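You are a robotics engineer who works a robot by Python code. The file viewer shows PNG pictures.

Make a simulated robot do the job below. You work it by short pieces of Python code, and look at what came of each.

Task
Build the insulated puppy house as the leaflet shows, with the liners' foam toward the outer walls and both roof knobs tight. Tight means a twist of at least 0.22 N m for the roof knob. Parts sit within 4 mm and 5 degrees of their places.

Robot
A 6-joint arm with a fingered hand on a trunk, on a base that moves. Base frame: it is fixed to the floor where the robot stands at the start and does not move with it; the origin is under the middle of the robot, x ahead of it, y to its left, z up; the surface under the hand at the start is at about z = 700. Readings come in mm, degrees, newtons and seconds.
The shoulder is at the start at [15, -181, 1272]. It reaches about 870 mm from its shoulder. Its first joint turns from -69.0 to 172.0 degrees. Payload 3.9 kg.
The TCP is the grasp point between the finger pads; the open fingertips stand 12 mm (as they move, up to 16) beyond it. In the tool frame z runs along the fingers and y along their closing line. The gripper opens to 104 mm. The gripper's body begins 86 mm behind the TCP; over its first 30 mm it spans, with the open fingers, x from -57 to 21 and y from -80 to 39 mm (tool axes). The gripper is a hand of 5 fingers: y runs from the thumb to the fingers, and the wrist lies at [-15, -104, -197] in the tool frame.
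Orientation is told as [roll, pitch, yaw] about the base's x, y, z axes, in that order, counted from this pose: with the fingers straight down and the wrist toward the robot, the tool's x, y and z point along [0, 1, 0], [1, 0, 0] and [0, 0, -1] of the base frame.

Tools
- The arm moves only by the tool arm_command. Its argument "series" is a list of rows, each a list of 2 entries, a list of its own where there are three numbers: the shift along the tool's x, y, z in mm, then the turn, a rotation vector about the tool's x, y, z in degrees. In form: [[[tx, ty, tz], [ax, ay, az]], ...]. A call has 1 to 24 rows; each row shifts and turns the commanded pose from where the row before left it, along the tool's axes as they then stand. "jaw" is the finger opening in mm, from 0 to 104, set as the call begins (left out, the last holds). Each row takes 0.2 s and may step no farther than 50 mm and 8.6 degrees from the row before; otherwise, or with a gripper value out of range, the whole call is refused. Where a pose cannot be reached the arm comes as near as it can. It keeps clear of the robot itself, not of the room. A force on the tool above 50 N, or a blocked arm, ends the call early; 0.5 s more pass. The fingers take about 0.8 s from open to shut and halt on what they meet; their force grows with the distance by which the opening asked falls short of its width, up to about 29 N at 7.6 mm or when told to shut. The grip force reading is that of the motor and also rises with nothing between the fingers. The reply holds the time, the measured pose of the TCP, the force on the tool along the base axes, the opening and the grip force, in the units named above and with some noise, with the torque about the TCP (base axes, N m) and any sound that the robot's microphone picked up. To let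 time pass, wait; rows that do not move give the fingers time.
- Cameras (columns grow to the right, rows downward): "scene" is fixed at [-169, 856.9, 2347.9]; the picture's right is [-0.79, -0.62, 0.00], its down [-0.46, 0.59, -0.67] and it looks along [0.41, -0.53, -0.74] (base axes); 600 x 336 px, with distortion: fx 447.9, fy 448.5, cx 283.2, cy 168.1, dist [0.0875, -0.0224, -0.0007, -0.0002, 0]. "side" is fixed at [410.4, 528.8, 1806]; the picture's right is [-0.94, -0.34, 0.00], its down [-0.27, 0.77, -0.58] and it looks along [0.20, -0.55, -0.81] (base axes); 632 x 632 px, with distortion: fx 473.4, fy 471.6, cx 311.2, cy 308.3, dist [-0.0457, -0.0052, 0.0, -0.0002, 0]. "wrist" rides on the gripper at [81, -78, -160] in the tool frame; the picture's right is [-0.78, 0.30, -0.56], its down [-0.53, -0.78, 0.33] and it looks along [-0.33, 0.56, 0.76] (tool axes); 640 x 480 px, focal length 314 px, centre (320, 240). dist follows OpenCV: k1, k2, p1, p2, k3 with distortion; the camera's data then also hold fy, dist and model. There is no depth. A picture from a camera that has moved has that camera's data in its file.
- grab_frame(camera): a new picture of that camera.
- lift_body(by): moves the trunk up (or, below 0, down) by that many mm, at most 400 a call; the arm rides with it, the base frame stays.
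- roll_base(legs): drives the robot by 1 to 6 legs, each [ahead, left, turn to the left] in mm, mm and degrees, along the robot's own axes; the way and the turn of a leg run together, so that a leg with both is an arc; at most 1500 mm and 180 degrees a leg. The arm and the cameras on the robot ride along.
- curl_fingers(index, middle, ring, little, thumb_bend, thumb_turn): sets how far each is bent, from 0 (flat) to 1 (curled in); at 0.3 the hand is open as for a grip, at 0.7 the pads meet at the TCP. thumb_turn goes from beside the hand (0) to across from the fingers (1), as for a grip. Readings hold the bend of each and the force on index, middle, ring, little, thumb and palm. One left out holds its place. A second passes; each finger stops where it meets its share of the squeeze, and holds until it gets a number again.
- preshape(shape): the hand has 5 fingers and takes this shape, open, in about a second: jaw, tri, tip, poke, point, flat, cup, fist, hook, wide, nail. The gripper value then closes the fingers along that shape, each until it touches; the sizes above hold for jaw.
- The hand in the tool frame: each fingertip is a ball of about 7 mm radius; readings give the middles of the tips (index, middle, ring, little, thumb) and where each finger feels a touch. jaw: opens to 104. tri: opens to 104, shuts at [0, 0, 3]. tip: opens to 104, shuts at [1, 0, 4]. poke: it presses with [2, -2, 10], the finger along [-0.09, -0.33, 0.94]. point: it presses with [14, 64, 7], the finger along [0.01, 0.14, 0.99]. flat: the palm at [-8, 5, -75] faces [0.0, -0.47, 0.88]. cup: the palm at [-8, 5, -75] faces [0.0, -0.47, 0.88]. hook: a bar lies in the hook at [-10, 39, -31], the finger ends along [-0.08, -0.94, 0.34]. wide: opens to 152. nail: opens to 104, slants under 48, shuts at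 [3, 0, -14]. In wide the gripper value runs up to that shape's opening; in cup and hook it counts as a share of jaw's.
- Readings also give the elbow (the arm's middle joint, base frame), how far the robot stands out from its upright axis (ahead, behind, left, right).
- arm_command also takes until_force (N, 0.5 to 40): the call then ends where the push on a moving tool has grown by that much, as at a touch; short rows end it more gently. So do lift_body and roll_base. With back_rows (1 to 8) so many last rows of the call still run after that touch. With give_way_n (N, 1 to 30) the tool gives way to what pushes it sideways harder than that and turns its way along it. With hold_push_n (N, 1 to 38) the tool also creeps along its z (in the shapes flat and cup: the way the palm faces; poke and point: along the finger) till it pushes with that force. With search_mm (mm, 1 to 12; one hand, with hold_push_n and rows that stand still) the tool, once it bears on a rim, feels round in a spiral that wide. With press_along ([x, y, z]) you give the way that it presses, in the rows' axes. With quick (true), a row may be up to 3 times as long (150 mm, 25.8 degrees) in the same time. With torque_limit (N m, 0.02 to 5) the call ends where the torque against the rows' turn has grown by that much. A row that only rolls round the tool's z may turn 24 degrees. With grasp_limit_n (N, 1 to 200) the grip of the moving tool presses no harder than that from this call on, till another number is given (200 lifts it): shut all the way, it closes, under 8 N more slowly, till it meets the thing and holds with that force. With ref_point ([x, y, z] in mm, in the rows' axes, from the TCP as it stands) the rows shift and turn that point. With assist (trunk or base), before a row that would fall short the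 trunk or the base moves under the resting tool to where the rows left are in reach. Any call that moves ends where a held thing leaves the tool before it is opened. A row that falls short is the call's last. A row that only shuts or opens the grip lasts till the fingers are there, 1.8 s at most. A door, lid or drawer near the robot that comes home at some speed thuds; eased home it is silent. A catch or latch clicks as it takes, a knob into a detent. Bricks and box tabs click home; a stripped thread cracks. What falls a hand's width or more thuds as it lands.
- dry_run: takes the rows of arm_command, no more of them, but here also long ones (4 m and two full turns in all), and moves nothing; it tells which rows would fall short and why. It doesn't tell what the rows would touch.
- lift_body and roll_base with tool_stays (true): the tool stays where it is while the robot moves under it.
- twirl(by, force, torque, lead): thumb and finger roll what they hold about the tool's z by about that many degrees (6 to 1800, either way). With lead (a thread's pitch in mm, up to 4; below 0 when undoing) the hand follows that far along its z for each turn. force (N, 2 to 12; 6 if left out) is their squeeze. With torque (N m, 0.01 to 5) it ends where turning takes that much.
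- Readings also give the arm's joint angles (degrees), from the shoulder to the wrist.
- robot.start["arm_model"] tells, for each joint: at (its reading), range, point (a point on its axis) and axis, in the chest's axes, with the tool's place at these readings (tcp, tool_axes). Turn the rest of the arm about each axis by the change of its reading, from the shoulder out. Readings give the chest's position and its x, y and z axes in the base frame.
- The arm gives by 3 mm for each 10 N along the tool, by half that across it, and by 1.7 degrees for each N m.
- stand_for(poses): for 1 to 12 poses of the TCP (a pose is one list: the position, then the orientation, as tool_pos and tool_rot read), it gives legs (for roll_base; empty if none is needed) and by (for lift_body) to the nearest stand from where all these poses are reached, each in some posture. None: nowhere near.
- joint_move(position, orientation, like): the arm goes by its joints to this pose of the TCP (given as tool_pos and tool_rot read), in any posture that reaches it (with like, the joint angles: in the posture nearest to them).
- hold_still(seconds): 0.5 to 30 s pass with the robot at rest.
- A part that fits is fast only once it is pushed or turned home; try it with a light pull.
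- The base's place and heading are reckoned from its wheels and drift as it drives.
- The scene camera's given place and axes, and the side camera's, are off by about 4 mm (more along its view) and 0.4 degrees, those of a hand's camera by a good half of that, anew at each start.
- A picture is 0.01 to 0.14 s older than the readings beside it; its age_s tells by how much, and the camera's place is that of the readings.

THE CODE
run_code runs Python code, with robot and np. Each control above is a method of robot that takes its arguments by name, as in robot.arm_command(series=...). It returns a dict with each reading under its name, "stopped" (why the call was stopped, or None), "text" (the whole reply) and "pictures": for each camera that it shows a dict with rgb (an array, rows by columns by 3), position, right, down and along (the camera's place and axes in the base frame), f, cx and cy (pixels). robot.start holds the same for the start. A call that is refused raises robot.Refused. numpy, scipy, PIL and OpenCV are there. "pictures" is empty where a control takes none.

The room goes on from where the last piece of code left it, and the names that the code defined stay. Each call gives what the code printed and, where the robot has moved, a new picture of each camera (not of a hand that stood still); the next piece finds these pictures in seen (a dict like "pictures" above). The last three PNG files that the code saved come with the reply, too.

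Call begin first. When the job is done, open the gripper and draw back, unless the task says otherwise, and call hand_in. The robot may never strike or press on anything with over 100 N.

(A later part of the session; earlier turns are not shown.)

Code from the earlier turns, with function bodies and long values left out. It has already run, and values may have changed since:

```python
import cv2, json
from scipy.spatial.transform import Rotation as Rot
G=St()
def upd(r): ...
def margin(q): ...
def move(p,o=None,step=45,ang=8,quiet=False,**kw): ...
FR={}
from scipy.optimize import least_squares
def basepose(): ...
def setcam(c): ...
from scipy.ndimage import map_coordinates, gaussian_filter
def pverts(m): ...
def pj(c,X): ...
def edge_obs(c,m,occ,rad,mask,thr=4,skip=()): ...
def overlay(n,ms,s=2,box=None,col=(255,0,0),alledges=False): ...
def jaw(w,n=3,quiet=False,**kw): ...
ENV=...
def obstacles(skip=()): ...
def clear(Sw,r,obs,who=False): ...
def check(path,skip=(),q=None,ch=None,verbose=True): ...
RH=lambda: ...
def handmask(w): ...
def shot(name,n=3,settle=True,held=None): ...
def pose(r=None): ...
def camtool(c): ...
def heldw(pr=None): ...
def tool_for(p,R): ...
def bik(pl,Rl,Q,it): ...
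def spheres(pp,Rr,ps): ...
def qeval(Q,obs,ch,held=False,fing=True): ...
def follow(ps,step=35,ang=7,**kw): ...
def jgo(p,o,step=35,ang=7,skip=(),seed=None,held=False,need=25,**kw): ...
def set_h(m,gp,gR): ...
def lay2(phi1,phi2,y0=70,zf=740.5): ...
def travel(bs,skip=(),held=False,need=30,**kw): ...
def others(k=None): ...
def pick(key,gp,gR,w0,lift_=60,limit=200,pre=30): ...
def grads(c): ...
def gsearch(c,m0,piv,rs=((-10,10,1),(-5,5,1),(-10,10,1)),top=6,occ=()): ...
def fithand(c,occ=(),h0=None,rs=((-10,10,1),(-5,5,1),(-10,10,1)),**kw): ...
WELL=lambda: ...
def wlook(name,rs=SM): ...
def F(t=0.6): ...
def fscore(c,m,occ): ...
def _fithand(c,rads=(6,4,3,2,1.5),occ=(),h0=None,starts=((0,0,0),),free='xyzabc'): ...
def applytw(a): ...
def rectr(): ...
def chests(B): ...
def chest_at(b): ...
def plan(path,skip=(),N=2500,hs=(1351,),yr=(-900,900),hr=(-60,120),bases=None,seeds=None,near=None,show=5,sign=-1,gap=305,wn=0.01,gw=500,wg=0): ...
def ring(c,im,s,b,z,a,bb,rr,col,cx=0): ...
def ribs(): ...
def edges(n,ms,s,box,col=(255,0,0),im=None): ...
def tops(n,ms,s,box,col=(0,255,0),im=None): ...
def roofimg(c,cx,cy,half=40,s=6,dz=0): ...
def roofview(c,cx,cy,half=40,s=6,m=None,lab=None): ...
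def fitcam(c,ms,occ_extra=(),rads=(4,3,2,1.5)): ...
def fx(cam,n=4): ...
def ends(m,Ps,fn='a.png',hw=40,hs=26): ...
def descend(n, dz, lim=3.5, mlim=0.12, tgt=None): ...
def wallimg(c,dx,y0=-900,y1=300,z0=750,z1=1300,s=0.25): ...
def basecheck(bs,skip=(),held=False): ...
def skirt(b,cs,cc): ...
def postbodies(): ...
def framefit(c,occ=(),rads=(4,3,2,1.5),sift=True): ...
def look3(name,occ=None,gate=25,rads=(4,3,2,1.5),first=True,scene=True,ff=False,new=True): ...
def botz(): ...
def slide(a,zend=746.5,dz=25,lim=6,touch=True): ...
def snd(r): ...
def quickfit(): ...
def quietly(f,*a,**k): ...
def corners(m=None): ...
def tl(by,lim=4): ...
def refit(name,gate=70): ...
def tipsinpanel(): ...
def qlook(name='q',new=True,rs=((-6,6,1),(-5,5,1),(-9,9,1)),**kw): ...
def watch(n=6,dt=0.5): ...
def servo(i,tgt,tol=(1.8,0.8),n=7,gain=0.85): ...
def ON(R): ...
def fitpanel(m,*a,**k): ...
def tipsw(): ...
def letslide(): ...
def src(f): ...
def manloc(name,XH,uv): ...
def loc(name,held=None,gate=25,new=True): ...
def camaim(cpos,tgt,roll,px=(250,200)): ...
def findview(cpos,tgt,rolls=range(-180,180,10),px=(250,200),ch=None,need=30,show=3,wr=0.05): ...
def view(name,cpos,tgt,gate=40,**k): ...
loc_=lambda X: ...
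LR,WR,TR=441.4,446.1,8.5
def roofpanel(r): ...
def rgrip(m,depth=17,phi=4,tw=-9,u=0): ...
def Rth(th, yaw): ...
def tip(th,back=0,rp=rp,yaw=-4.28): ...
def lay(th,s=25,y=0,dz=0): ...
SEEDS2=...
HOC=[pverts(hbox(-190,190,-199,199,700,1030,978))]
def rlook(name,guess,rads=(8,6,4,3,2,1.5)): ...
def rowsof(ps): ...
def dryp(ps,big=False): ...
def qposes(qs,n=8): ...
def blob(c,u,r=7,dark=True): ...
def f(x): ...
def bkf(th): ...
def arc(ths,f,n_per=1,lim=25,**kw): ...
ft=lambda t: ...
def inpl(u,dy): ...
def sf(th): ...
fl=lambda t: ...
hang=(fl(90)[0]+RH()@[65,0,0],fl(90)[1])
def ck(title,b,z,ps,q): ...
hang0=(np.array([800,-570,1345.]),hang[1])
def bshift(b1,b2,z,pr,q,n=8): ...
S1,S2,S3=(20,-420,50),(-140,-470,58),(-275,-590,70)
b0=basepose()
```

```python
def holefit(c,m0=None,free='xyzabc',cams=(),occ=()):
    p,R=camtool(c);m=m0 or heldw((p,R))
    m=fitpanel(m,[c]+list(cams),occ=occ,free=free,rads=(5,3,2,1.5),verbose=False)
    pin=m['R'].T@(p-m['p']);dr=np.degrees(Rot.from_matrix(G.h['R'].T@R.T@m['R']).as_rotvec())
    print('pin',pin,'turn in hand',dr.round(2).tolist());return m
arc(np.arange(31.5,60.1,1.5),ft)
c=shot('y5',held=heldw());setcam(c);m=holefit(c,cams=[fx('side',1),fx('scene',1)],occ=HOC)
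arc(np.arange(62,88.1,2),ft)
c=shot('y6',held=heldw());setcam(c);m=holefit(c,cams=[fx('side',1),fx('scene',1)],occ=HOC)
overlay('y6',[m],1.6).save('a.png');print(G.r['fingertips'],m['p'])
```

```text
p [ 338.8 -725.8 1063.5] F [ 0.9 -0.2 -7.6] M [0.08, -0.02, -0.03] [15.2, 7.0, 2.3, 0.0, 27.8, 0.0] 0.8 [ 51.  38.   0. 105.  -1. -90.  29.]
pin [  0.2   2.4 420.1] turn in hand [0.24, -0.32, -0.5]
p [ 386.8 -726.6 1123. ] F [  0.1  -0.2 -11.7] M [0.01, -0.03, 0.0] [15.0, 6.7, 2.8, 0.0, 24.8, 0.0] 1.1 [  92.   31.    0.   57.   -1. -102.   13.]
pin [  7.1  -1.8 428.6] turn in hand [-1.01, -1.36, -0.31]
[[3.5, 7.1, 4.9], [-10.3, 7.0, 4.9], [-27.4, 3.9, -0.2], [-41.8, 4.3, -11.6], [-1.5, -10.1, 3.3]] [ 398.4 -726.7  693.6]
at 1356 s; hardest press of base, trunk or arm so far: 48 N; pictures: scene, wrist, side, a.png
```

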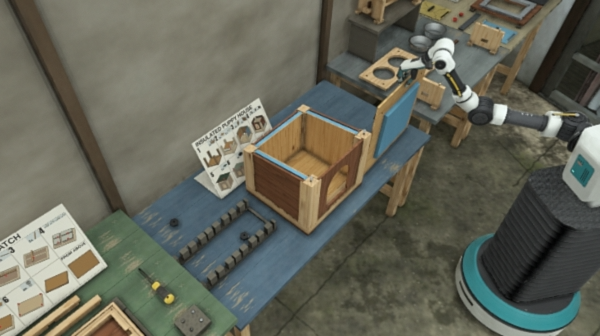

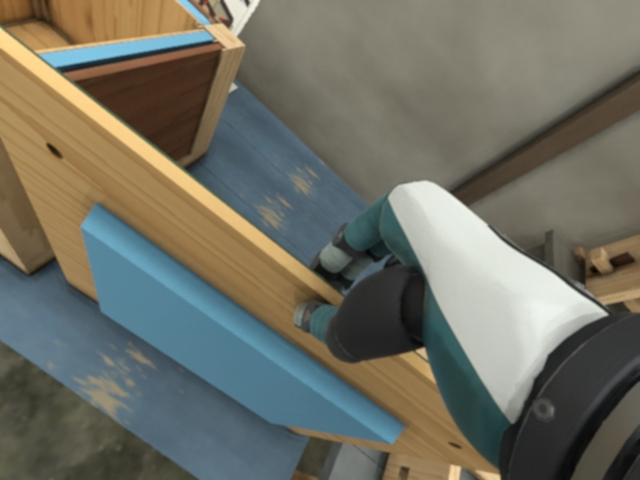

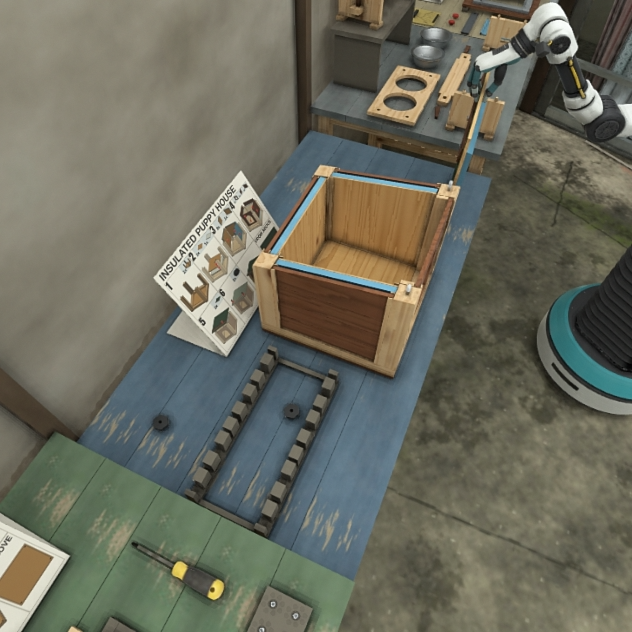

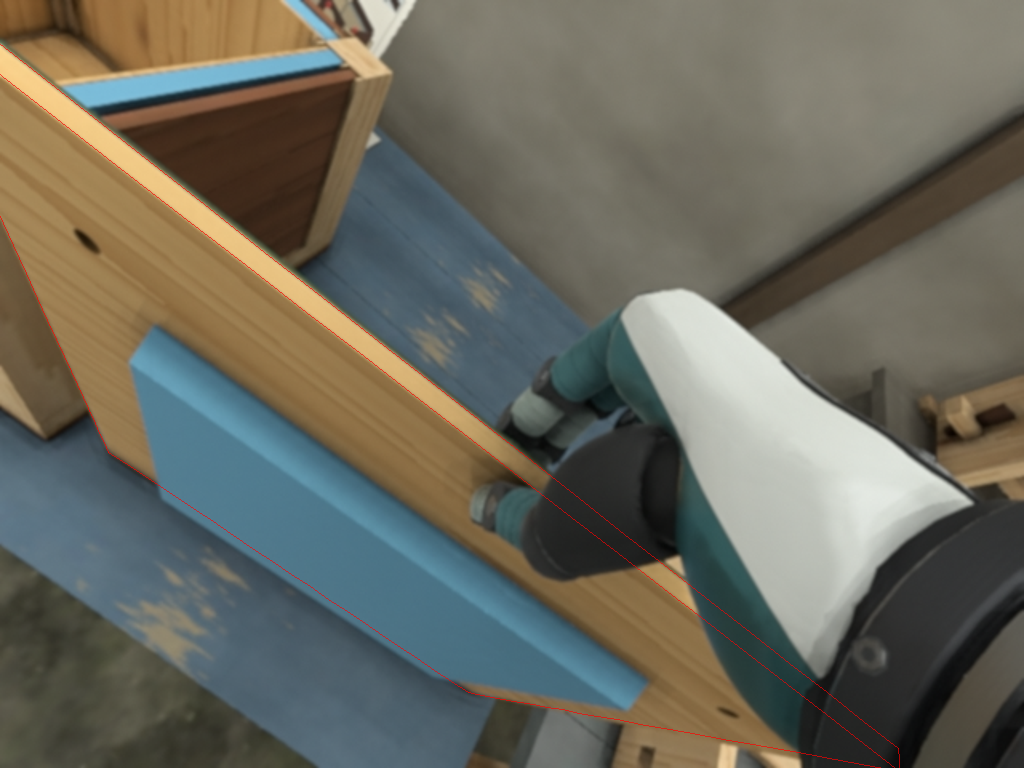

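```python
HOL=np.array([[-176.1,-TR/2,380.3],[176.1,-TR/2,380.3]])
def tipmid(T=None,ff=None):
    T=np.array(G.r['fingertips'] if T is None else T);w=np.array(G.r['finger forces'][:3] if ff is None else ff)+.3
    return 0.5*((T[:3]*w[:,None]).sum(0)/w.sum()+T[4])
def rfit(c,m0=None,cams=(),occ=(),mid=None,holes=(0,1),verbose=True,rads=(5,3,2,1.5),hr=9):
    p,R=camtool(c);m0=m0 or heldw((p,R));mid=p+R@(tipmid() if mid is None else mid);piv=mid
    def app(x):
        dR=m0['R']@Rot.from_rotvec(np.radians(x[3:])).as_matrix()@m0['R'].T
        return {'p':piv+dR@(m0['p']-piv)+m0['R']@x[:3],'R':dR@m0['R'],'d':m0['d']}
    x=np.zeros(6);hu=None
    for it,rad in enumerate(rads):
        m=app(x)
        if it<2:
            hu=[]
            for i in holes:
                u=pj(c,(m['p']+m['R']@HOL[i])[None])[0]
                if 12<u[0]<628 and 12<u[1]<468: hu.append((i,blob(c,u,hr)))
        ob=[(cc,edge_obs(cc,m,occ,rad,cc.get('mask'))) for cc in [c]+list(cams)]
        def f(x):
            m=app(x);V=pverts(m);out=[]
            for cc,o in ob:
                if len(o)==0: continue
                a=V[o[:,0].astype(int)];b=V[o[:,1].astype(int)];P=a+o[:,2:3]*(b-a)
                out.append(((pj(cc,P)-o[:,3:5])*o[:,5:7]).sum(1)*o[:,7]*0.5)
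            for i,u in hu: out.append(1.5*(pj(c,(m['p']+m['R']@HOL[i])[None])[0]-u))
            out.append([1.5*(m['R'][:,1]@(mid-m['p']))]);out.append(0.03*x)
            return np.concatenate(out)
        s=least_squares(f,x,loss='soft_l1',f_scale=.7);x=s.x
    m=app(x);pin=m['R'].T@(p-m['p'])
    if verbose: print('pin',pin,'turn',np.degrees(Rot.from_matrix(G.h['R'].T@R.T@m['R']).as_rotvec()).round(2).tolist(),'holes',[(pj(c,(m['p']+m['R']@HOL[i])[None])[0]-u).round(1).tolist() for i,u in hu],'n',[len(o) for _,o in ob])
    return m
for k,T in (('y3',[[5.9,7.8,3.5],[-12,5.8,1.9],[-27.4,3.1,-.6],[0,0,0],[1.4,-11.3,3.2]]),('y4',[[6.6,7.4,3.9],[-12.1,5.9,2.8],[-28.8,2.3,-.3],[0,0,0],[-1,-10.7,2.9]]),('y5',None),('y6',None)):
    m=rfit(FR[k],mid=tipmid(T),occ=[pverts(ENV['table'])] if k=='y3' else ());print(k,m['p'],pverts(m)[:4,2])
overlay('y6',[m],1.6).save('a.png')
```

```text
pin [  1.1   2.5 416.8] turn [0.91, -0.33, 0.05] holes [[-0.0, 0.0], [0.1, -0.2]] n [65]
y3 [ 668.1 -733.1  728.7] [725.  733.5 723.8 732.3]
pin [  0.1   2.5 418.8] turn [0.29, -0.27, 0.4] holes [[-0.1, 2.5], [-1.8, -0.3]] n [182]
y4 [ 649.  -732.4  703.3] [699.5 706.9 699.8 707.2]
pin [ -0.7   1.8 420.8] turn [0.14, -0.26, -0.37] holes [[0.0, 2.3], [-2.6, -0.7]] n [191]
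y5 [ 548.  -730.4  699.8] [697.8 702.1 697.5 701.7]
pin [ -0.4   1.3 422.8] turn [-0.51, -0.81, 0.1] holes [[0.1, 2.0], [-2.1, -0.2]] n [190]
y6 [ 398.9 -730.1  699.4] [698.2 698.4 700.4 700.7]
at 1356 s; hardest press of base, trunk or arm so far: 48 N; pictures: a.png
```

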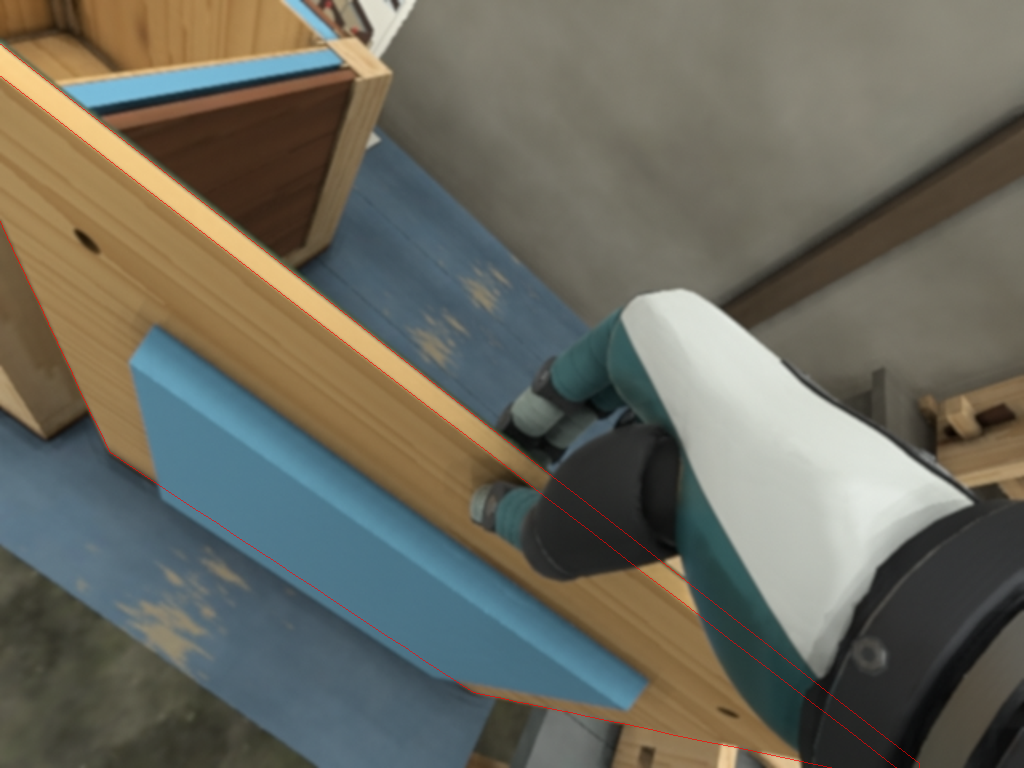

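```python
for z in (381.5,382.5,383.5):
    HOL[:,2]=z;m=rfit(FR['y6'])
HOL[:,2]=382.7;m=rfit(FR['y6'])
def sethm(m,c):
    p,R=camtool(c);G.h={'p':R.T@(m['p']-p),'R':R.T@m['R'],'d':m['d'].copy()}
sethm(m,FR['y6'])
def rwatch(n=4,dt=1.0):
    for i in range(n):
        r=upd(robot.hold_still(seconds=dt));c=shot('tmp',n=1,settle=False,held=heldw());setcam(c)
        print('t',r['time_s'],'F',r['mean force'],r['finger forces'],end=' ');m=rfit(c)
    return m
a=tool_for(np.r_[m['p'][:2]-[5,0],712],Rth(90,-1))
move(a[0],a[1],step=4,ang=0.6)
m=rwatch(6)
```

```text
pin [ -0.5   1.2 423. ] turn [-0.52, -0.79, 0.11] holes [[0.0, 1.0], [-1.0, -0.1]] n [190]
pin [ -0.6   1.1 423.3] turn [-0.55, -0.76, 0.11] holes [[0.1, 0.2], [-0.3, -0.1]] n [190]
pin [ -0.9   0.9 423.9] turn [-0.59, -0.69, 0.11] holes [[0.4, -0.4], [0.1, -0.2]] n [191]
pin [ -0.7   1.1 423.4] turn [-0.56, -0.74, 0.11] holes [[0.1, 0.1], [-0.2, -0.1]] n [189]
t 1357.4 pos [ 395.9 -729.2 1132.3] H [-150.3 -459.5 1132.3] rot [ 4.7 -0.8  8.7] F [0.7, -0.6, -11.3] M [0.01, -0.03, -0.02] open 1.1 gf 28.4 ff [15.0, 6.8, 2.9, 0.0, 24.8, 0.0] J [ 98  30   0  49  -3 -99  12] | stop: None
t 1358.4 F [0.17, -0.01, -11.57] [14.8, 6.8, 2.8, 0.0, 24.9, 0.1] pin [  4.8   0.1 424.8] turn [-0.56, -1.8, -0.79] holes [[-0.4, 0.3], [-0.1, 0.9]] n [194]
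t 1359.4 F [-0.18, 0.21, -11.71] [14.9, 6.8, 2.9, 0.0, 24.8, 0.1] pin [  4.9   0.1 424.8] turn [-0.59, -1.97, -0.82] holes [[-0.3, 0.3], [-0.1, 0.9]] n [196]
t 1360.4 F [0.05, -0.05, -11.5] [15.5, 6.2, 2.0, 0.0, 24.0, 0.1] pin [ 12.4  -7.  430.3] turn [-1.24, -3.13, -0.72] holes [[-7.3, 4.8], [-17.8, 8.7]] n [145]
t 1361.4 F [0.03, 0.1, -11.57] [16.9, 5.4, 2.7, 0.1, 25.3, 0.1] pin [  5.5   1.  424.5] turn [-0.08, -1.1, 0.62] holes [[-0.3, 0.6], [-0.3, 4.0]] n [195]
t 1362.4 F [0.18, 0.14, -11.63] [11.2, 8.6, 2.0, 0.1, 21.8, 0.1] pin [ -4.6   4.9 402.4] turn [1.16, -1.62, 2.46] holes [[0.4, -5.5], [-0.3, 5.0]] n [167]
t 1363.4 F [0.36, 0.31, -11.53] [13.9, 7.7, 2.4, 0.0, 24.3, 0.0] pin [  6.1   0.6 427.4] turn [0.7, -0.93, 0.28] holes [[-0.3, 0.4], [-0.1, 1.9]] n [198]
at 1363 s; hardest press of base, trunk or arm so far: 48 N; pictures: scene, wrist, side
```

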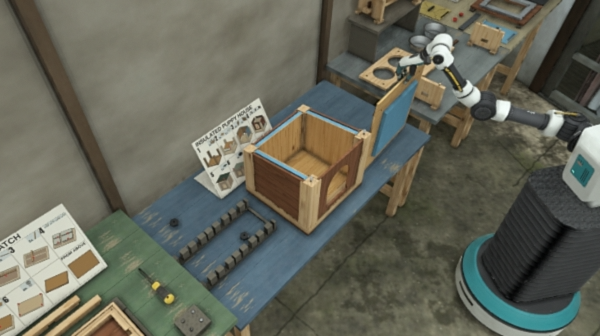

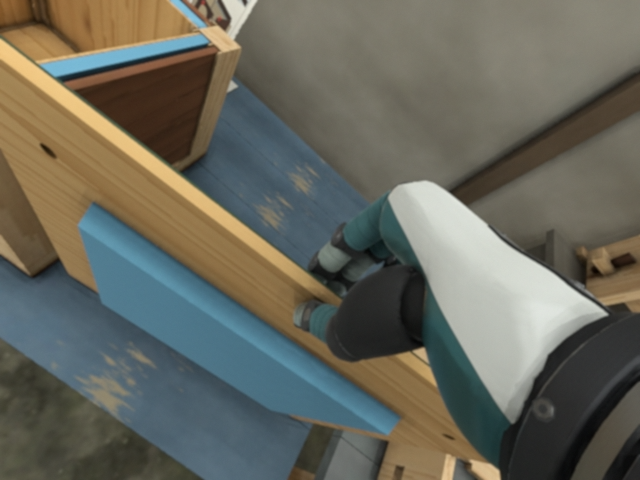

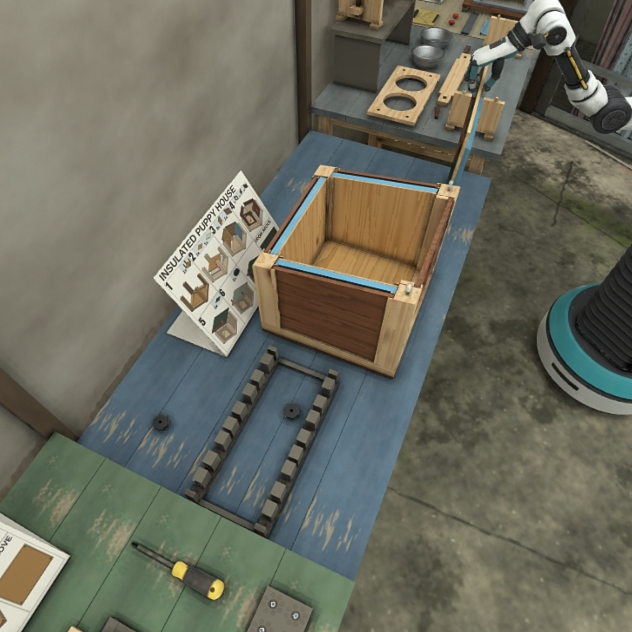

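```python
p,R=pose()
r=move(p-[0,0,14],R,step=2,until_force=6)
r=upd(robot.hold_still(seconds=0.5));print(r['mean force'],pose()[0])
def findhole(c,u,w=26):
    g=cv2.GaussianBlur(c['rgb'].astype(np.float32).sum(2),(0,0),2.2);bg=cv2.medianBlur(c['rgb'],25).astype(np.float32)
    d=(bg.sum(2)-g)/(bg.sum(2)+30)*((bg[...,0]-bg[...,2])>0.25*bg[...,0])
    if 'mask0' in c: d=d*(c['mask0']>0)
    x0,y0=max(int(u[0])-w,8),max(int(u[1])-w,8);P=d[y0:min(int(u[1])+w,472),x0:min(int(u[0])+w,632)]
    if P.size==0 or P.max()<0.2: return None
    iy,ix=np.unravel_index(P.argmax(),P.shape);return blob(c,(x0+ix,y0+iy),8)
def rfit(c,m0=None,cams=(),occ=(),mid=None,holes=(0,1),verbose=True,rads=(0,6,4,2.5,1.5),w=26):
    p,R=camtool(c);m0=m0 or heldw((p,R));mid=p+R@(tipmid() if mid is None else mid);piv=mid
    c['mask0']=handmask(G.r['opening'])
    def app(x):
        dR=m0['R']@Rot.from_rotvec(np.radians(x[3:])).as_matrix()@m0['R'].T
        return {'p':piv+dR@(m0['p']-piv)+m0['R']@x[:3],'R':dR@m0['R'],'d':m0['d']}
    x=np.zeros(6)
    hu=[(i,findhole(c,pj(c,(m0['p']+m0['R']@HOL[i])[None])[0],w)) for i in holes];hu=[h for h in hu if h[1] is not None]
    for it,rad in enumerate(rads):
        m=app(x);ob=[(cc,edge_obs(cc,m,occ,rad,cc.get('mask'))) for cc in [c]+list(cams)] if rad else []
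        def f(x):
            m=app(x);V=pverts(m);out=[]
            for cc,o in ob:
                if len(o)==0: continue
                a=V[o[:,0].astype(int)];b=V[o[:,1].astype(int)];P=a+o[:,2:3]*(b-a)
                out.append(((pj(cc,P)-o[:,3:5])*o[:,5:7]).sum(1)*o[:,7]*0.35)
            for i,u in hu: out.append(2*(pj(c,(m['p']+m['R']@HOL[i])[None])[0]-u))
            out.append([2*(m['R'][:,1]@(mid-m['p']))]);out.append(np.array([.1,.02,.1,.1,.1,.05])*x)
            return np.concatenate(out)
        s=least_squares(f,x,loss='soft_l1',f_scale=1);x=s.x
    m=app(x);pin=m['R'].T@(p-m['p']);G.hu=hu
    if verbose: print('pin',pin,'turn',np.degrees(Rot.from_matrix(G.h['R'].T@R.T@m['R']).as_rotvec()).round(2).tolist(),'holes',[(pj(c,(m['p']+m['R']@HOL[i])[None])[0]-u).round(1).tolist() for i,u in hu],'n',[len(o) for _,o in ob])
    return m
m=rfit(FR['tmp']);m=rwatch(2,0.5)
overlay('tmp',[m],1.6).save('a.png');print(pverts(m)[:4],G.r['fingertips'])
```

```text
t 1365.8 pos [ 396.  -730.2 1122.8] H [-150.1 -460.6 1122.8] rot [ 4.7 -0.7  8.3] F [-0.2, 0.3, -10.0] M [0.01, -0.11, 0.0] open 0.1 gf 29.1 ff [15.7, 7.6, 2.9, 0.1, 26.5, 0.0] J [  96   31    0   51   -2 -100   13] | stop: stopped in row 7: the force on the tool changed by as much as was asked; the commanded pose now lies on the row's line, as far along as the tool got
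[0.38, -0.4, -9.17] [ 395.9 -730.1 1122.8]
pin [  1.3  -0.  418.4] turn [-14.99, -1.68, -1.89] holes [[-0.1, 0.1], [-0.0, 0.2]] n [45]
t 1366.8 F [0.49, -0.6, -9.51] [16.1, 7.3, 2.4, 0.0, 26.3, 0.1] pin [ -0.7   0.2 416.1] turn [-18.15, -2.64, -2.8] holes [[0.0, -0.0], [-0.0, -0.0]] n [27]
t 1367.3 F [0.44, -0.7, -9.53] [16.1, 7.3, 2.5, 0.0, 26.3, 0.1] pin [ -0.8   0.4 416.2] turn [-17.34, -2.58, -2.73] holes [[0.1, -0.0], [-0.0, -0.0]] n [22]
[[ 279.9 -521.7  716.4]
 [ 288.  -522.3  713.9]
 [ 253.8 -966.4  739.4]
 [ 261.9 -967.   736.9]] [[4.9, 8.3, 4.3], [-10.5, 4.9, 4.2], [-28.5, 4.0, -0.7], [-42.1, 4.5, -12.7], [-0.8, -10.5, 3.1]]
at 1367 s; hardest press of base, trunk or arm so far: 48 N; pictures: scene, wrist, side, a.png
```

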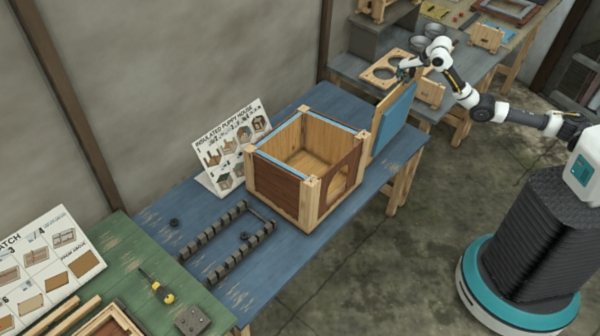

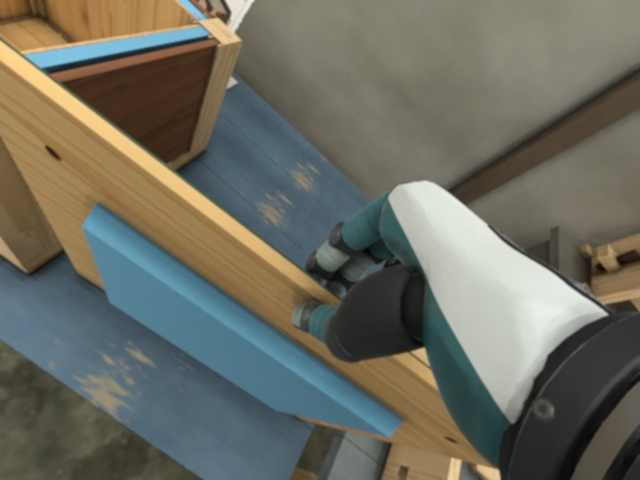

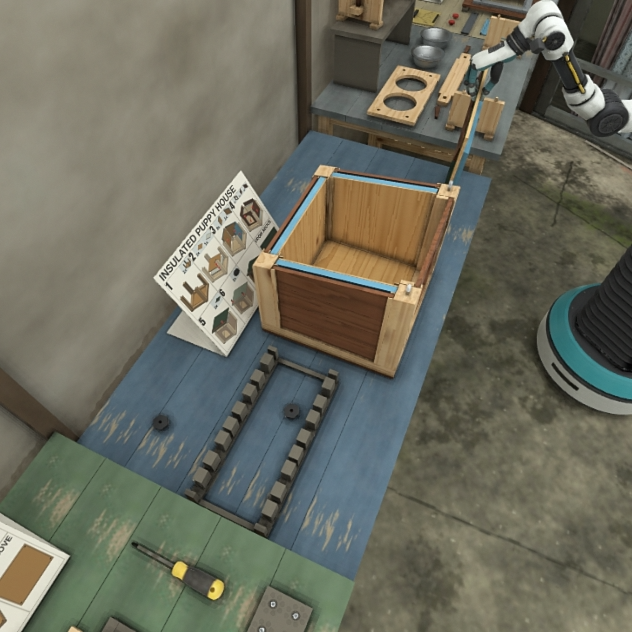

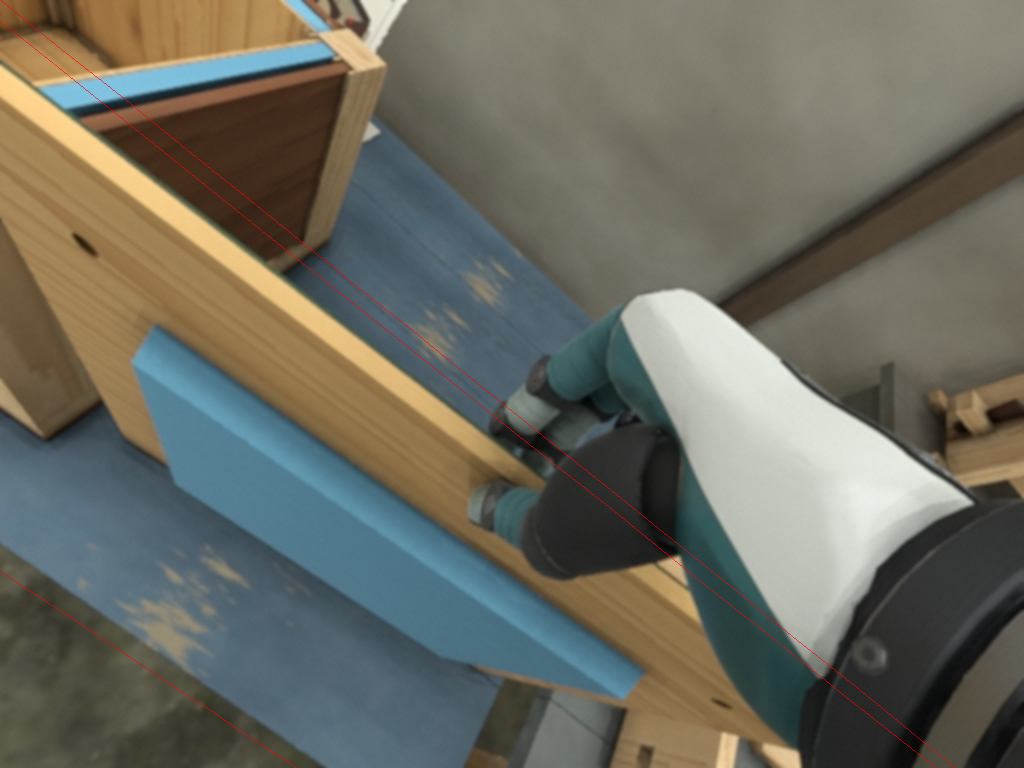

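```python
s_=src(rfit).replace("out.append(np.array([.1,.02,.1,.1,.1,.05])*x)","out.append(np.array([.1,.02,.1,.1 if rad else 3,.1,.05])*x)").replace("rads=(0,6,4,2.5,1.5)","rads=(0,9,6,4,2.5,1.5)")
exec(s_)
m=rfit(FR['tmp']);print(pverts(m)[:4])
m=rfit(FR['tmp'],m0=m);print(pverts(m)[:4])
overlay('tmp',[m],1.6).save('a.png')
```

```text
pin [ -6.6  11.4 411.5] turn [2.55, -1.1, -1.08] holes [[-0.3, 1.5], [0.1, -3.2]] n [180]
[[ 406.6 -522.   707.6]
 [ 415.  -522.3  708. ]
 [ 389.8 -967.7  716. ]
 [ 398.3 -968.   716.4]]
pin [ -6.7  11.4 411.5] turn [2.57, -1.07, -1.06] holes [[-0.3, 1.6], [0.1, -3.2]] n [183]
[[ 406.6 -521.9  707.7]
 [ 415.1 -522.2  708.1]
 [ 390.  -967.6  715.9]
 [ 398.5 -968.   716.3]]
at 1367 s; hardest press of base, trunk or arm so far: 48 N; pictures: a.png
```

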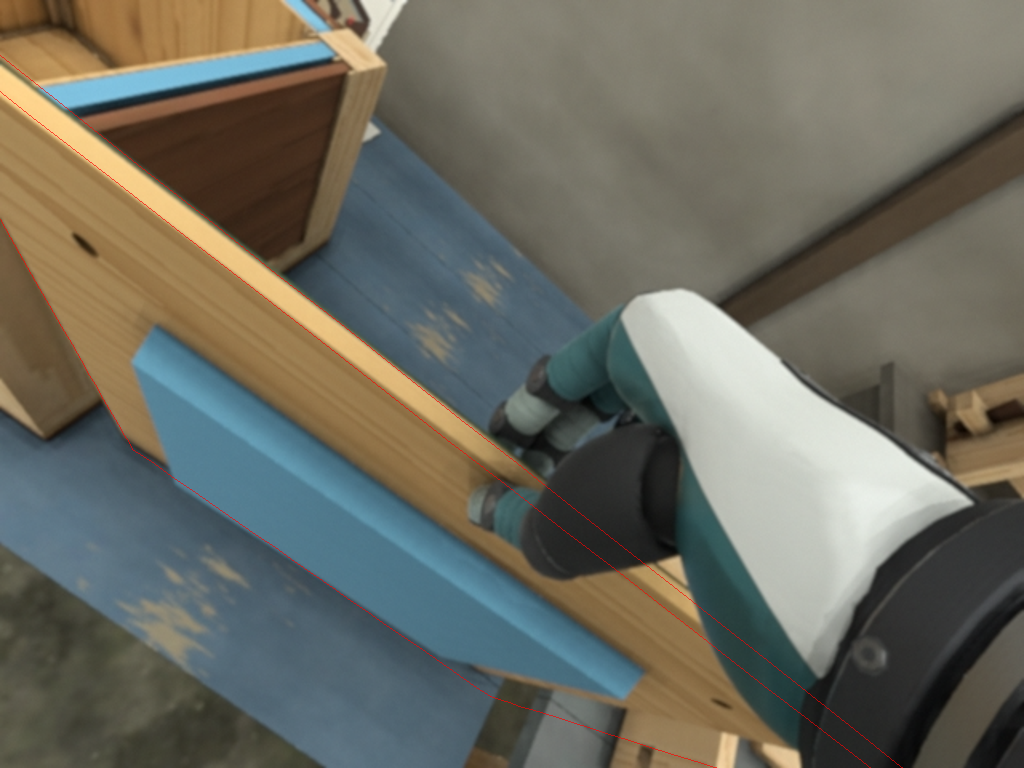

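```python
PG=np.array([150.,350.,146.5,345.,72.,16.5])  # top half width, top front s, bottom half width, bottom front s, bottom back s, thickness
def plugsegs(g):
    a,sf_,b,sb,s0,t=g;y0=-TR/2;y1=y0-t
    P={'FLt':[-a,y0,sf_],'FRt':[a,y0,sf_],'FLb':[-b,y1,sb],'FRb':[b,y1,sb],'BLb':[-b,y1,s0],'BRb':[b,y1,s0]}
    return [(np.array(P[i]),np.array(P[j]),n) for i,j,n in (('FLt','FRt',40),('FLt','FLb',6),('FLb','BLb',20),('FRt','FRb',5),('FRb','BRb',20))]
def plugobs(c,m,rad,g=None):
    g=PG if g is None else g
    if 'br' not in c: x=c['rgb'].astype(float);c['br']=gaussian_filter((x[...,2]-x[...,0])/(x[...,2]+x[...,0]+20),0.7);c['sm3']=x
    ctr=pj(c,(m['p']+m['R']@[0,-TR/2-g[5],260])[None])[0];out=[];ts=np.arange(-rad-3,rad+3.01,.5)
    for k,(A,B,n) in enumerate(plugsegs(g)):
        fr=np.linspace(.15,.85,n) if n<10 else np.linspace(.03,.97,n)
        U=pj(c,m['p']+(A+fr[:,None]*(B-A))@m['R'].T);d=U[-1]-U[0];d/=np.linalg.norm(d);nn=np.array([-d[1],d[0]])
        if nn@(U.mean(0)-ctr)<0: nn=-nn
        for f_,u in zip(fr,U):
            S=u+ts[:,None]*nn
            if S.min()<2 or S[:,0].max()>637 or S[:,1].max()>477: continue
            if (c['mask0'][S[:,1].astype(int),S[:,0].astype(int)]==0).any(): continue
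            pr=map_coordinates(c['br'],[S[:,1],S[:,0]],order=1)
            idx=[i for i in range(6,len(ts)-6) if pr[i]>0>=pr[i+1] and pr[i-6]>0.15 and pr[min(i+6,len(ts)-1)]<-0.15]
            if not idx: continue
            i=min(idx,key=lambda i:abs(ts[i]));t=ts[i]+.5*pr[i]/(pr[i]-pr[i+1]);out.append(np.r_[k,f_,u+t*nn,nn])
    return np.array(out).reshape(-1,6)
def plugres(c,m,o,g=None):
    if len(o)==0: return np.zeros(0)
    sg=plugsegs(PG if g is None else g);P=np.array([sg[int(k)][0]+f_*(sg[int(k)][1]-sg[int(k)][0]) for k,f_ in o[:,:2]])
    return ((pj(c,m['p']+P@m['R'].T)-o[:,2:4])*o[:,4:6]).sum(1)
def rfit(c,m0=None,cams=(),occ=(),mid=None,holes=(0,1),verbose=True,rads=((18,0),(10,0),(5,0),(3,3),(2.5,2)),w=26,wmid=2):
    p,R=camtool(c);m0=m0 or heldw((p,R));mid=p+R@(tipmid() if mid is None else mid);piv=mid
    c['mask0']=handmask(max(G.r['opening'],8))
    def app(x):
        dR=m0['R']@Rot.from_rotvec(np.radians(x[3:])).as_matrix()@m0['R'].T
        return {'p':piv+dR@(m0['p']-piv)+m0['R']@x[:3],'R':dR@m0['R'],'d':m0['d']}
    x=np.zeros(6)
    hu=[(i,findhole(c,pj(c,(m0['p']+m0['R']@HOL[i])[None])[0],w)) for i in holes];hu=[h for h in hu if h[1] is not None]
    for pr,rad in rads:
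        m=app(x);ob=[(cc,edge_obs(cc,m,occ,rad,cc.get('mask'))) for cc in [c]+list(cams)] if rad else []
        po=plugobs(c,m,pr)
        def f(x):
            m=app(x);V=pverts(m);out=[0.7*plugres(c,m,po)]
            for cc,o in ob:
                if len(o)==0: continue
                a=V[o[:,0].astype(int)];b=V[o[:,1].astype(int)];P=a+o[:,2:3]*(b-a)
                out.append(((pj(cc,P)-o[:,3:5])*o[:,5:7]).sum(1)*o[:,7]*0.5)
            for i,u in hu: out.append(2*(pj(c,(m['p']+m['R']@HOL[i])[None])[0]-u))
            out.append([wmid*(m['R'][:,1]@(mid-m['p']))]);out.append(.03*x)
            return np.concatenate(out)
        s=least_squares(f,x,loss='soft_l1',f_scale=1 if rad else 3);x=s.x
    m=app(x);pin=m['R'].T@(p-m['p']);G.hu=hu;G.po=po;G.ob=ob
    if verbose: print('pin',pin,'turn',np.degrees(Rot.from_matrix(G.h['R'].T@R.T@m['R']).as_rotvec()).round(2).tolist(),'holes',[(pj(c,(m['p']+m['R']@HOL[i])[None])[0]-u).round(1).tolist() for i,u in hu],'n',len(po),[len(o) for _,o in ob],'pl %.2f'%np.abs(plugres(c,m,po)).mean())
    return m
mids={'y4':tipmid([[6.6,7.4,3.9],[-12.1,5.9,2.8],[-28.8,2.3,-.3],[0,0,0],[-1,-10.7,2.9]]),'y5':tipmid([[5,7.4,4],[-11,6.4,3.8],[-28,3,-.3],[0,0,0],[-1,-10.5,3]]),'y6':tipmid([[3.5,7.1,4.9],[-10.3,7,4.9],[-27.4,3.9,-.2],[0,0,0],[-1.5,-10.1,3.3]]),'tmp':tipmid()}
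for rep in range(2):
    D=[]
    for k in mids:
        m=rfit(FR[k],mid=mids[k]);D.append((FR[k],m,G.po,G.ob[0][1],G.hu,camtool(FR[k])[0]+camtool(FR[k])[1]@mids[k]))
    def f(x):
        g=np.r_[x[:4],PG[4],x[4]];out=[]
        for j,(c,m0,po,o,hu,mid) in enumerate(D):
            y=x[6+6*j:12+6*j];dR=Rot.from_rotvec(np.radians(y[3:])).as_matrix();m={'p':mid+dR@(m0['p']-mid)+y[:3],'R':dR@m0['R'],'d':m0['d']};V=pverts(m)
            a=V[o[:,0].astype(int)];b=V[o[:,1].astype(int)];P=a+o[:,2:3]*(b-a)
            out+=[plugres(c,m,po,g),((pj(c,P)-o[:,3:5])*o[:,5:7]).sum(1)*o[:,7],[3*(m['R'][:,1]@(mid-m['p']))]]
            for i,u in hu: out.append(2*(pj(c,(m['p']+m['R']@np.r_[HOL[i][:2],x[5]])[None])[0]-u))
        out.append([2*(x[4]-16.5)]);return np.concatenate(out)
    s=least_squares(f,np.r_[PG[:4],PG[5],HOL[0,2],np.zeros(24)],loss='soft_l1',f_scale=.5);PG[:4]=s.x[:4];PG[5]=s.x[4];HOL[:,2]=s.x[5];print(PG,HOL[0])
m=rfit(FR['tmp']);print(pverts(m)[:4])
overlay('tmp',[m],1.6).save('a.png')
```

```text
pin [ -0.3   2.2 418.2] turn [0.79, 0.54, 0.28] holes [[-0.0, -0.5], [24.6, -23.9]] n 63 [187] pl 0.96
pin [ -0.9   1.6 420.4] turn [0.65, 0.4, -0.45] holes [[-0.2, 0.0], [0.9, -0.2]] n 72 [193] pl 1.21
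pin [ -0.6   1.1 422.7] turn [-0.02, -0.16, 0.04] holes [[-0.0, -0.1], [1.1, -0.1]] n 73 [190] pl 0.99
pin [ -2.1   2.9 419.8] turn [2.99, -0.2, 0.86] holes [[-0.7, -1.0], [-13.2, -30.0]] n 60 [139] pl 0.70
[149.6 354.1 145.4 349.1  72.   17.7] [-176.1   -4.2  383.5]
pin [ -0.2   2.  420.5] turn [0.73, 0.71, 0.22] holes [[0.6, -0.1], [22.4, -24.4]] n 63 [182] pl 0.18
pin [ -1.3   1.5 421.5] turn [0.64, 0.6, -0.47] holes [[0.4, -0.1], [0.2, -0.3]] n 71 [194] pl 0.21
pin [ -1.    0.9 423.9] turn [-0.03, 0.08, 0.02] holes [[0.6, -0.1], [0.1, -0.2]] n 72 [190] pl 0.11
pin [ -1.4   2.8 424.1] turn [3.02, 0.06, 0.71] holes [[-0.1, 0.1], [-18.5, -31.2]] n 59 [190] pl 0.32
[149.5 354.3 145.3 349.6  72.   17.8] [-176.1   -4.2  383.7]
pin [ -1.4   2.8 424.2] turn [3.01, 0.07, 0.72] holes [[-0.1, 0.0], [-18.4, -31.1]] n 59 [190] pl 0.35
[[ 412.6 -508.6  699.6]
 [ 421.1 -508.6  700. ]
 [ 410.  -954.7  699.2]
 [ 418.5 -954.7  699.7]]
at 1367 s; hardest press of base, trunk or arm so far: 48 N; pictures: a.png
```

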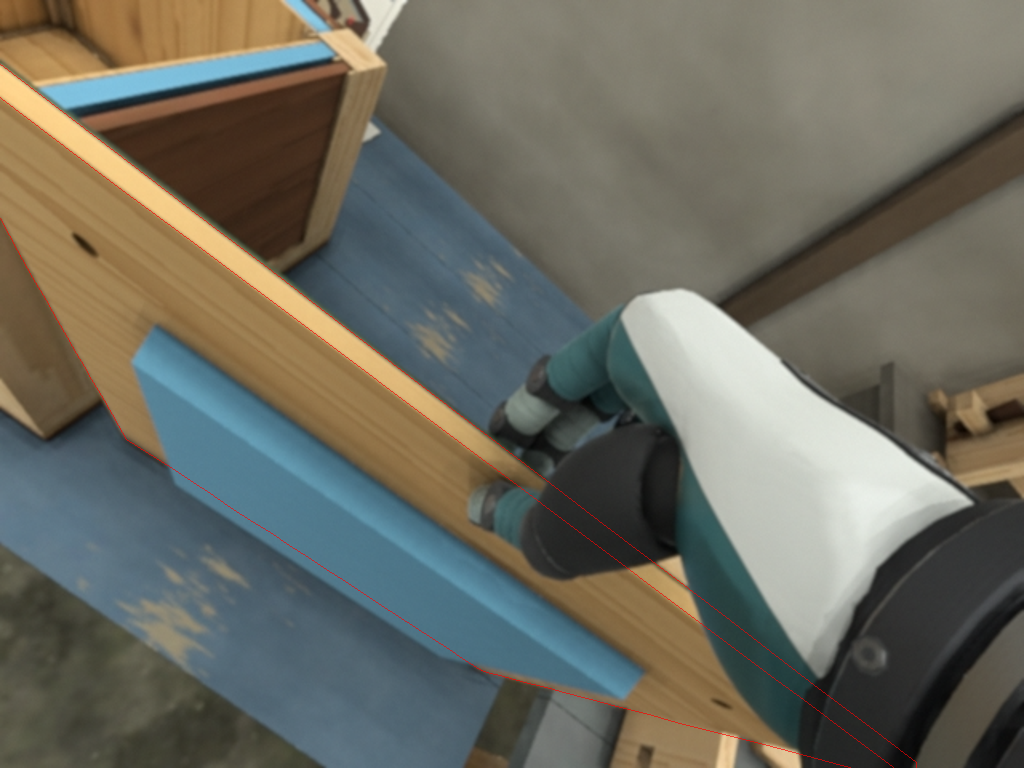

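```python
s_=src(rfit) if 'no source' not in src(rfit) else None
s_=s_.replace("""    hu=[(i,findhole(c,pj(c,(m0['p']+m0['R']@HOL[i])[None])[0],w)) for i in holes];hu=[h for h in hu if h[1] is not None]
""","    hu=[]\n").replace("        po=plugobs(c,m,pr)\n","""        po=plugobs(c,m,pr)
        if pr==5: hu=[(i,findhole(c,pj(c,(m['p']+m['R']@HOL[i])[None])[0],7)) for i in holes];hu=[h for h in hu if h[1] is not None]
""")
exec(s_);RFSRC=s_
m=rfit(FR['tmp']);sethm(m,FR['tmp'])
a=tool_for(m['p'],Rth(90,-0.5))
print(a[0],pose()[0])
p,R=pose()
r=jaw(0,4,quiet=True,grasp_limit_n=2);print(r['mean force'],r['finger forces'])
r=move(p-[0,0,5.5],R,step=1.5,until_force=8)
r=jaw(0,6,grasp_limit_n=200)
m=rwatch(1,.5);sethm(m,FR['tmp'])
a=tool_for(np.r_[m['p'][:2]-[8,0],712],Rth(90,-1))
move(a[0],a[1],step=3,ang=0.5)
m=rwatch(10)
```

```text
pin [  0.2   1.7 427.4] turn [2.8, 0.11, 0.57] holes [[0.5, -0.2], [0.3, -0.1]] n 64 [193] pl 0.11
[ 416.9 -729.9 1123.8] [ 395.8 -729.9 1122.9]
[-0.08, 0.47, -7.12] [1.8, 1.0, 0.8, 0.0, 3.9, 0.1]
t 1370.2 pos [ 396.9 -731.3 1119.7] H [-149.2 -461.6 1119.7] rot [ 5.  -0.8  8.2] F [-0.2, 0.6, 3.4] M [-0.01, -0.01, 0.02] open 2.1 gf 2.1 ff [1.8, 0.9, 1.0, 0.0, 4.1, 0.0] J [ 95  31   0  51  -1 -99  13] | stop: None
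t 1371.4 pos [ 396.9 -731.7 1119.5] H [-149.1 -461.9 1119.5] rot [ 4.8 -1.   8.4] F [-0.7, -1.1, 3.1] M [0.05, -0.08, 0.06] open 0.0 gf 28.6 ff [16.1, 9.0, 4.1, 0.1, 29.4, 0.0] J [ 95  31   0  51  -1 -99  13] | stop: None
t 1371.9 F [-0.55, 0.17, 2.75] [16.2, 9.0, 4.1, 0.1, 29.3, 0.1] pin [  3.6   1.3 424.6] turn [-0.21, -0.04, 0.42] holes [[0.3, -0.3], [0.0, -0.1]] n 65 [189] pl 0.10
t 1374.6 pos [ 410.2 -733.8 1130.1] H [-135.7 -463.1 1130.1] rot [5.4 2.2 7.2] F [0.8, 0.0, -11.3] M [0.01, -0.07, 0.03] open 0.0 gf 29.0 ff [15.2, 9.7, 3.6, 0.1, 28.6, 0.0] J [106  30   0  33  -6 -94  12] | stop: None
t 1375.6 F [-0.05, 0.11, -11.67] [15.1, 9.7, 3.7, 0.0, 28.5, 0.1] pin [  3.9   1.5 425.5] turn [0.5, -1.52, -1.39] holes [[0.5, -0.2], [0.0, -0.2]] n 66 [196] pl 0.12
t 1376.6 F [0.4, 0.12, -11.79] [15.2, 9.7, 3.6, 0.0, 28.5, 0.0] pin [  3.9   1.5 425.4] turn [0.61, -1.53, -1.38] holes [[0.5, -0.2], [-0.0, -0.1]] n 66 [195] pl 0.12
t 1377.6 F [-0.08, 0.12, -11.54] [14.5, 9.4, 3.4, 0.0, 27.6, 0.1] pin [  3.8   1.6 425.4] turn [0.92, -1.49, -1.17] holes [[0.5, -0.2], [-0.0, 0.1]] n 65 [197] pl 0.11
t 1378.6 F [-0.02, -0.04, -11.63] [14.5, 9.5, 3.6, 0.0, 27.5, 0.0] pin [  3.8   1.6 425.5] turn [0.74, -1.44, -1.22] holes [[0.5, -0.2], [0.1, -0.0]] n 65 [197] pl 0.12
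t 1379.6 F [0.18, -0.15, -11.61] [14.4, 9.4, 3.6, 0.0, 27.5, 0.0] pin [  3.8   1.6 425.5] turn [0.7, -1.49, -1.24] holes [[0.5, -0.1], [0.1, -0.0]] n 65 [197] pl 0.14
t 1380.6 F [-0.14, 0.1, -11.67] [14.5, 9.4, 3.6, 0.1, 27.6, 0.0] pin [  3.8   1.6 425.5] turn [0.84, -1.49, -1.23] holes [[0.5, -0.2], [0.1, -0.1]] n 65 [198] pl 0.12
t 1381.6 F [-0.03, 0.01, -11.53] [14.6, 9.4, 3.6, 0.0, 27.5, 0.1] pin [  3.8   1.6 425.5] turn [0.77, -1.48, -1.23] holes [[0.5, -0.2], [0.1, -0.0]] n 65 [196] pl 0.12
t 1382.6 F [-0.39, -0.37, -11.68] [14.5, 9.5, 3.6, 0.0, 27.5, 0.0] pin [  3.8   1.6 425.5] turn [0.73, -1.47, -1.23] holes [[0.5, -0.2], [0.0, -0.0]] n 65 [197] pl 0.12
t 1383.6 F [0.06, -0.21, -11.66] [14.5, 9.4, 3.6, 0.0, 27.5, 0.0] pin [  3.8   1.6 425.5] turn [0.81, -1.49, -1.23] holes [[0.5, -0.1], [0.1, -0.0]] n 65 [197] pl 0.13
t 1384.6 F [0.28, 0.11, -11.6] [15.4, 8.6, 3.9, 0.1, 28.2, 0.0] pin [  3.8   1.9 425.5] turn [1.2, -1.18, -0.23] holes [[0.4, -0.2]] n 61 [187] pl 0.10
at 1385 s; hardest press of base, trunk or arm so far: 48 N; pictures: scene, wrist, side
```

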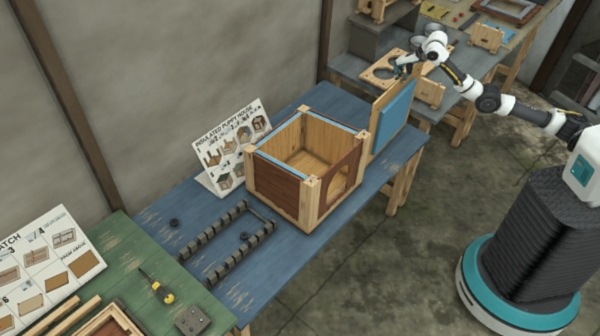

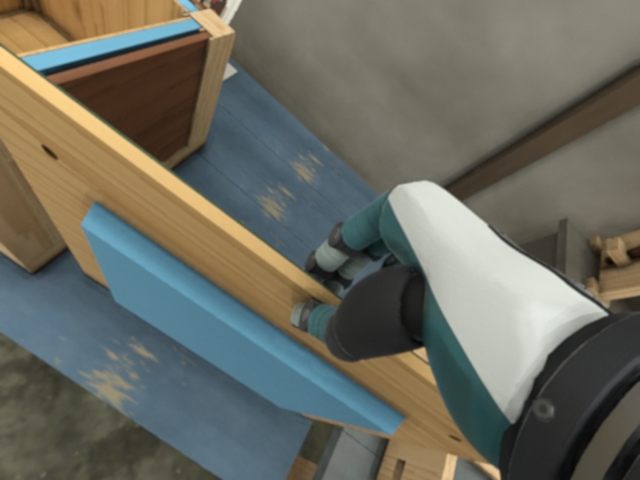

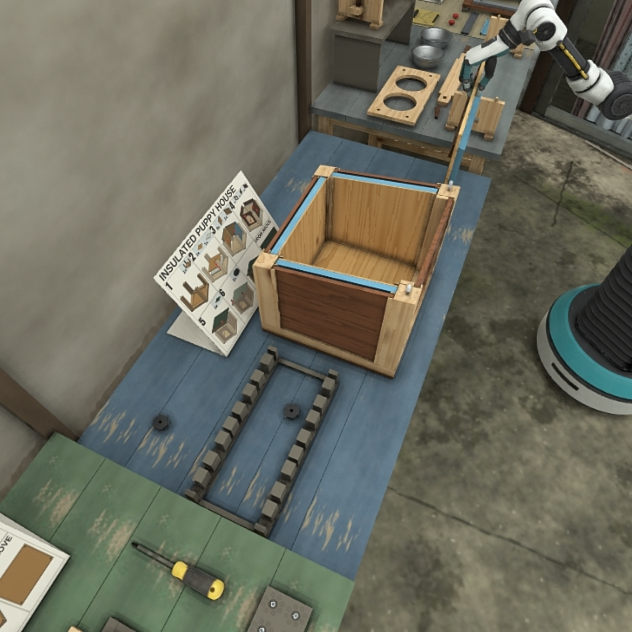

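```python
sethm(m,FR['tmp'])
p,R=pose()
r=move(p-[0,0,16],R,step=2,until_force=11)
r=upd(robot.hold_still(seconds=0.5));print(r['mean force'])
m=rwatch(1,.5);sethm(m,FR['tmp']);print(pverts(m)[:4])
r=jaw(13,4,quiet=True);print(r['mean force'],r['finger forces'],r['opening'])
m=rwatch(1,.5)
gp2,gR2=rgrip(m,depth=23,phi=4,u=-1)
print(gp2,pose()[0],np.degrees(Rot.from_matrix(pose()[1].T@gR2).as_rotvec()))
```

```text
t 1386.9 pos [ 410.6 -734.  1121.5] H [-135.3 -463.3 1121.5] rot [5.5 2.2 7.2] F [-0.4, -0.2, -6.8] M [-0.01, 0.02, -0.02] open 0.3 gf 29.4 ff [16.7, 9.1, 3.9, 0.1, 29.8, 0.0] J [103  30   0  36  -5 -94  12] | stop: stopped in row 8: the force on the tool changed by as much as was asked; the commanded pose now lies on the row's line, as far along as the tool got
[0.07, -0.45, -7.6]
t 1388.0 F [0.17, -0.73, -8.44] [16.4, 8.9, 4.0, 0.0, 29.6, 0.0] pin [  3.7   2.1 425.1] turn [-0.26, 0.8, 0.22] holes [[0.4, -0.2], [-0.2, 0.3]] n 61 [186] pl 0.13
[[ 411.4 -508.9  695.5]
 [ 419.9 -509.1  695.6]
 [ 403.2 -954.9  695.7]
 [ 411.7 -955.1  695.8]]
[-0.08, -0.08, -1.45] [0.0, 0.0, 0.1, 0.1, 0.1, 0.0] 14.0
t 1391.2 F [-0.05, -0.05, -0.17] [0.0, 0.0, 0.0, 0.1, 0.0, 0.0] pin [  5.9   1.9 425.9] turn [-0.12, -0.88, 0.44] holes [[0.4, 0.3], [-4.4, 2.9]] n 54 [165] pl 0.32
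[ 410.7 -728.  1114.1] [ 409.3 -733.6 1120. ] [-2.4 -2.6 -1.3]
at 1391 s; hardest press of base, trunk or arm so far: 48 N; pictures: scene, wrist, side
```

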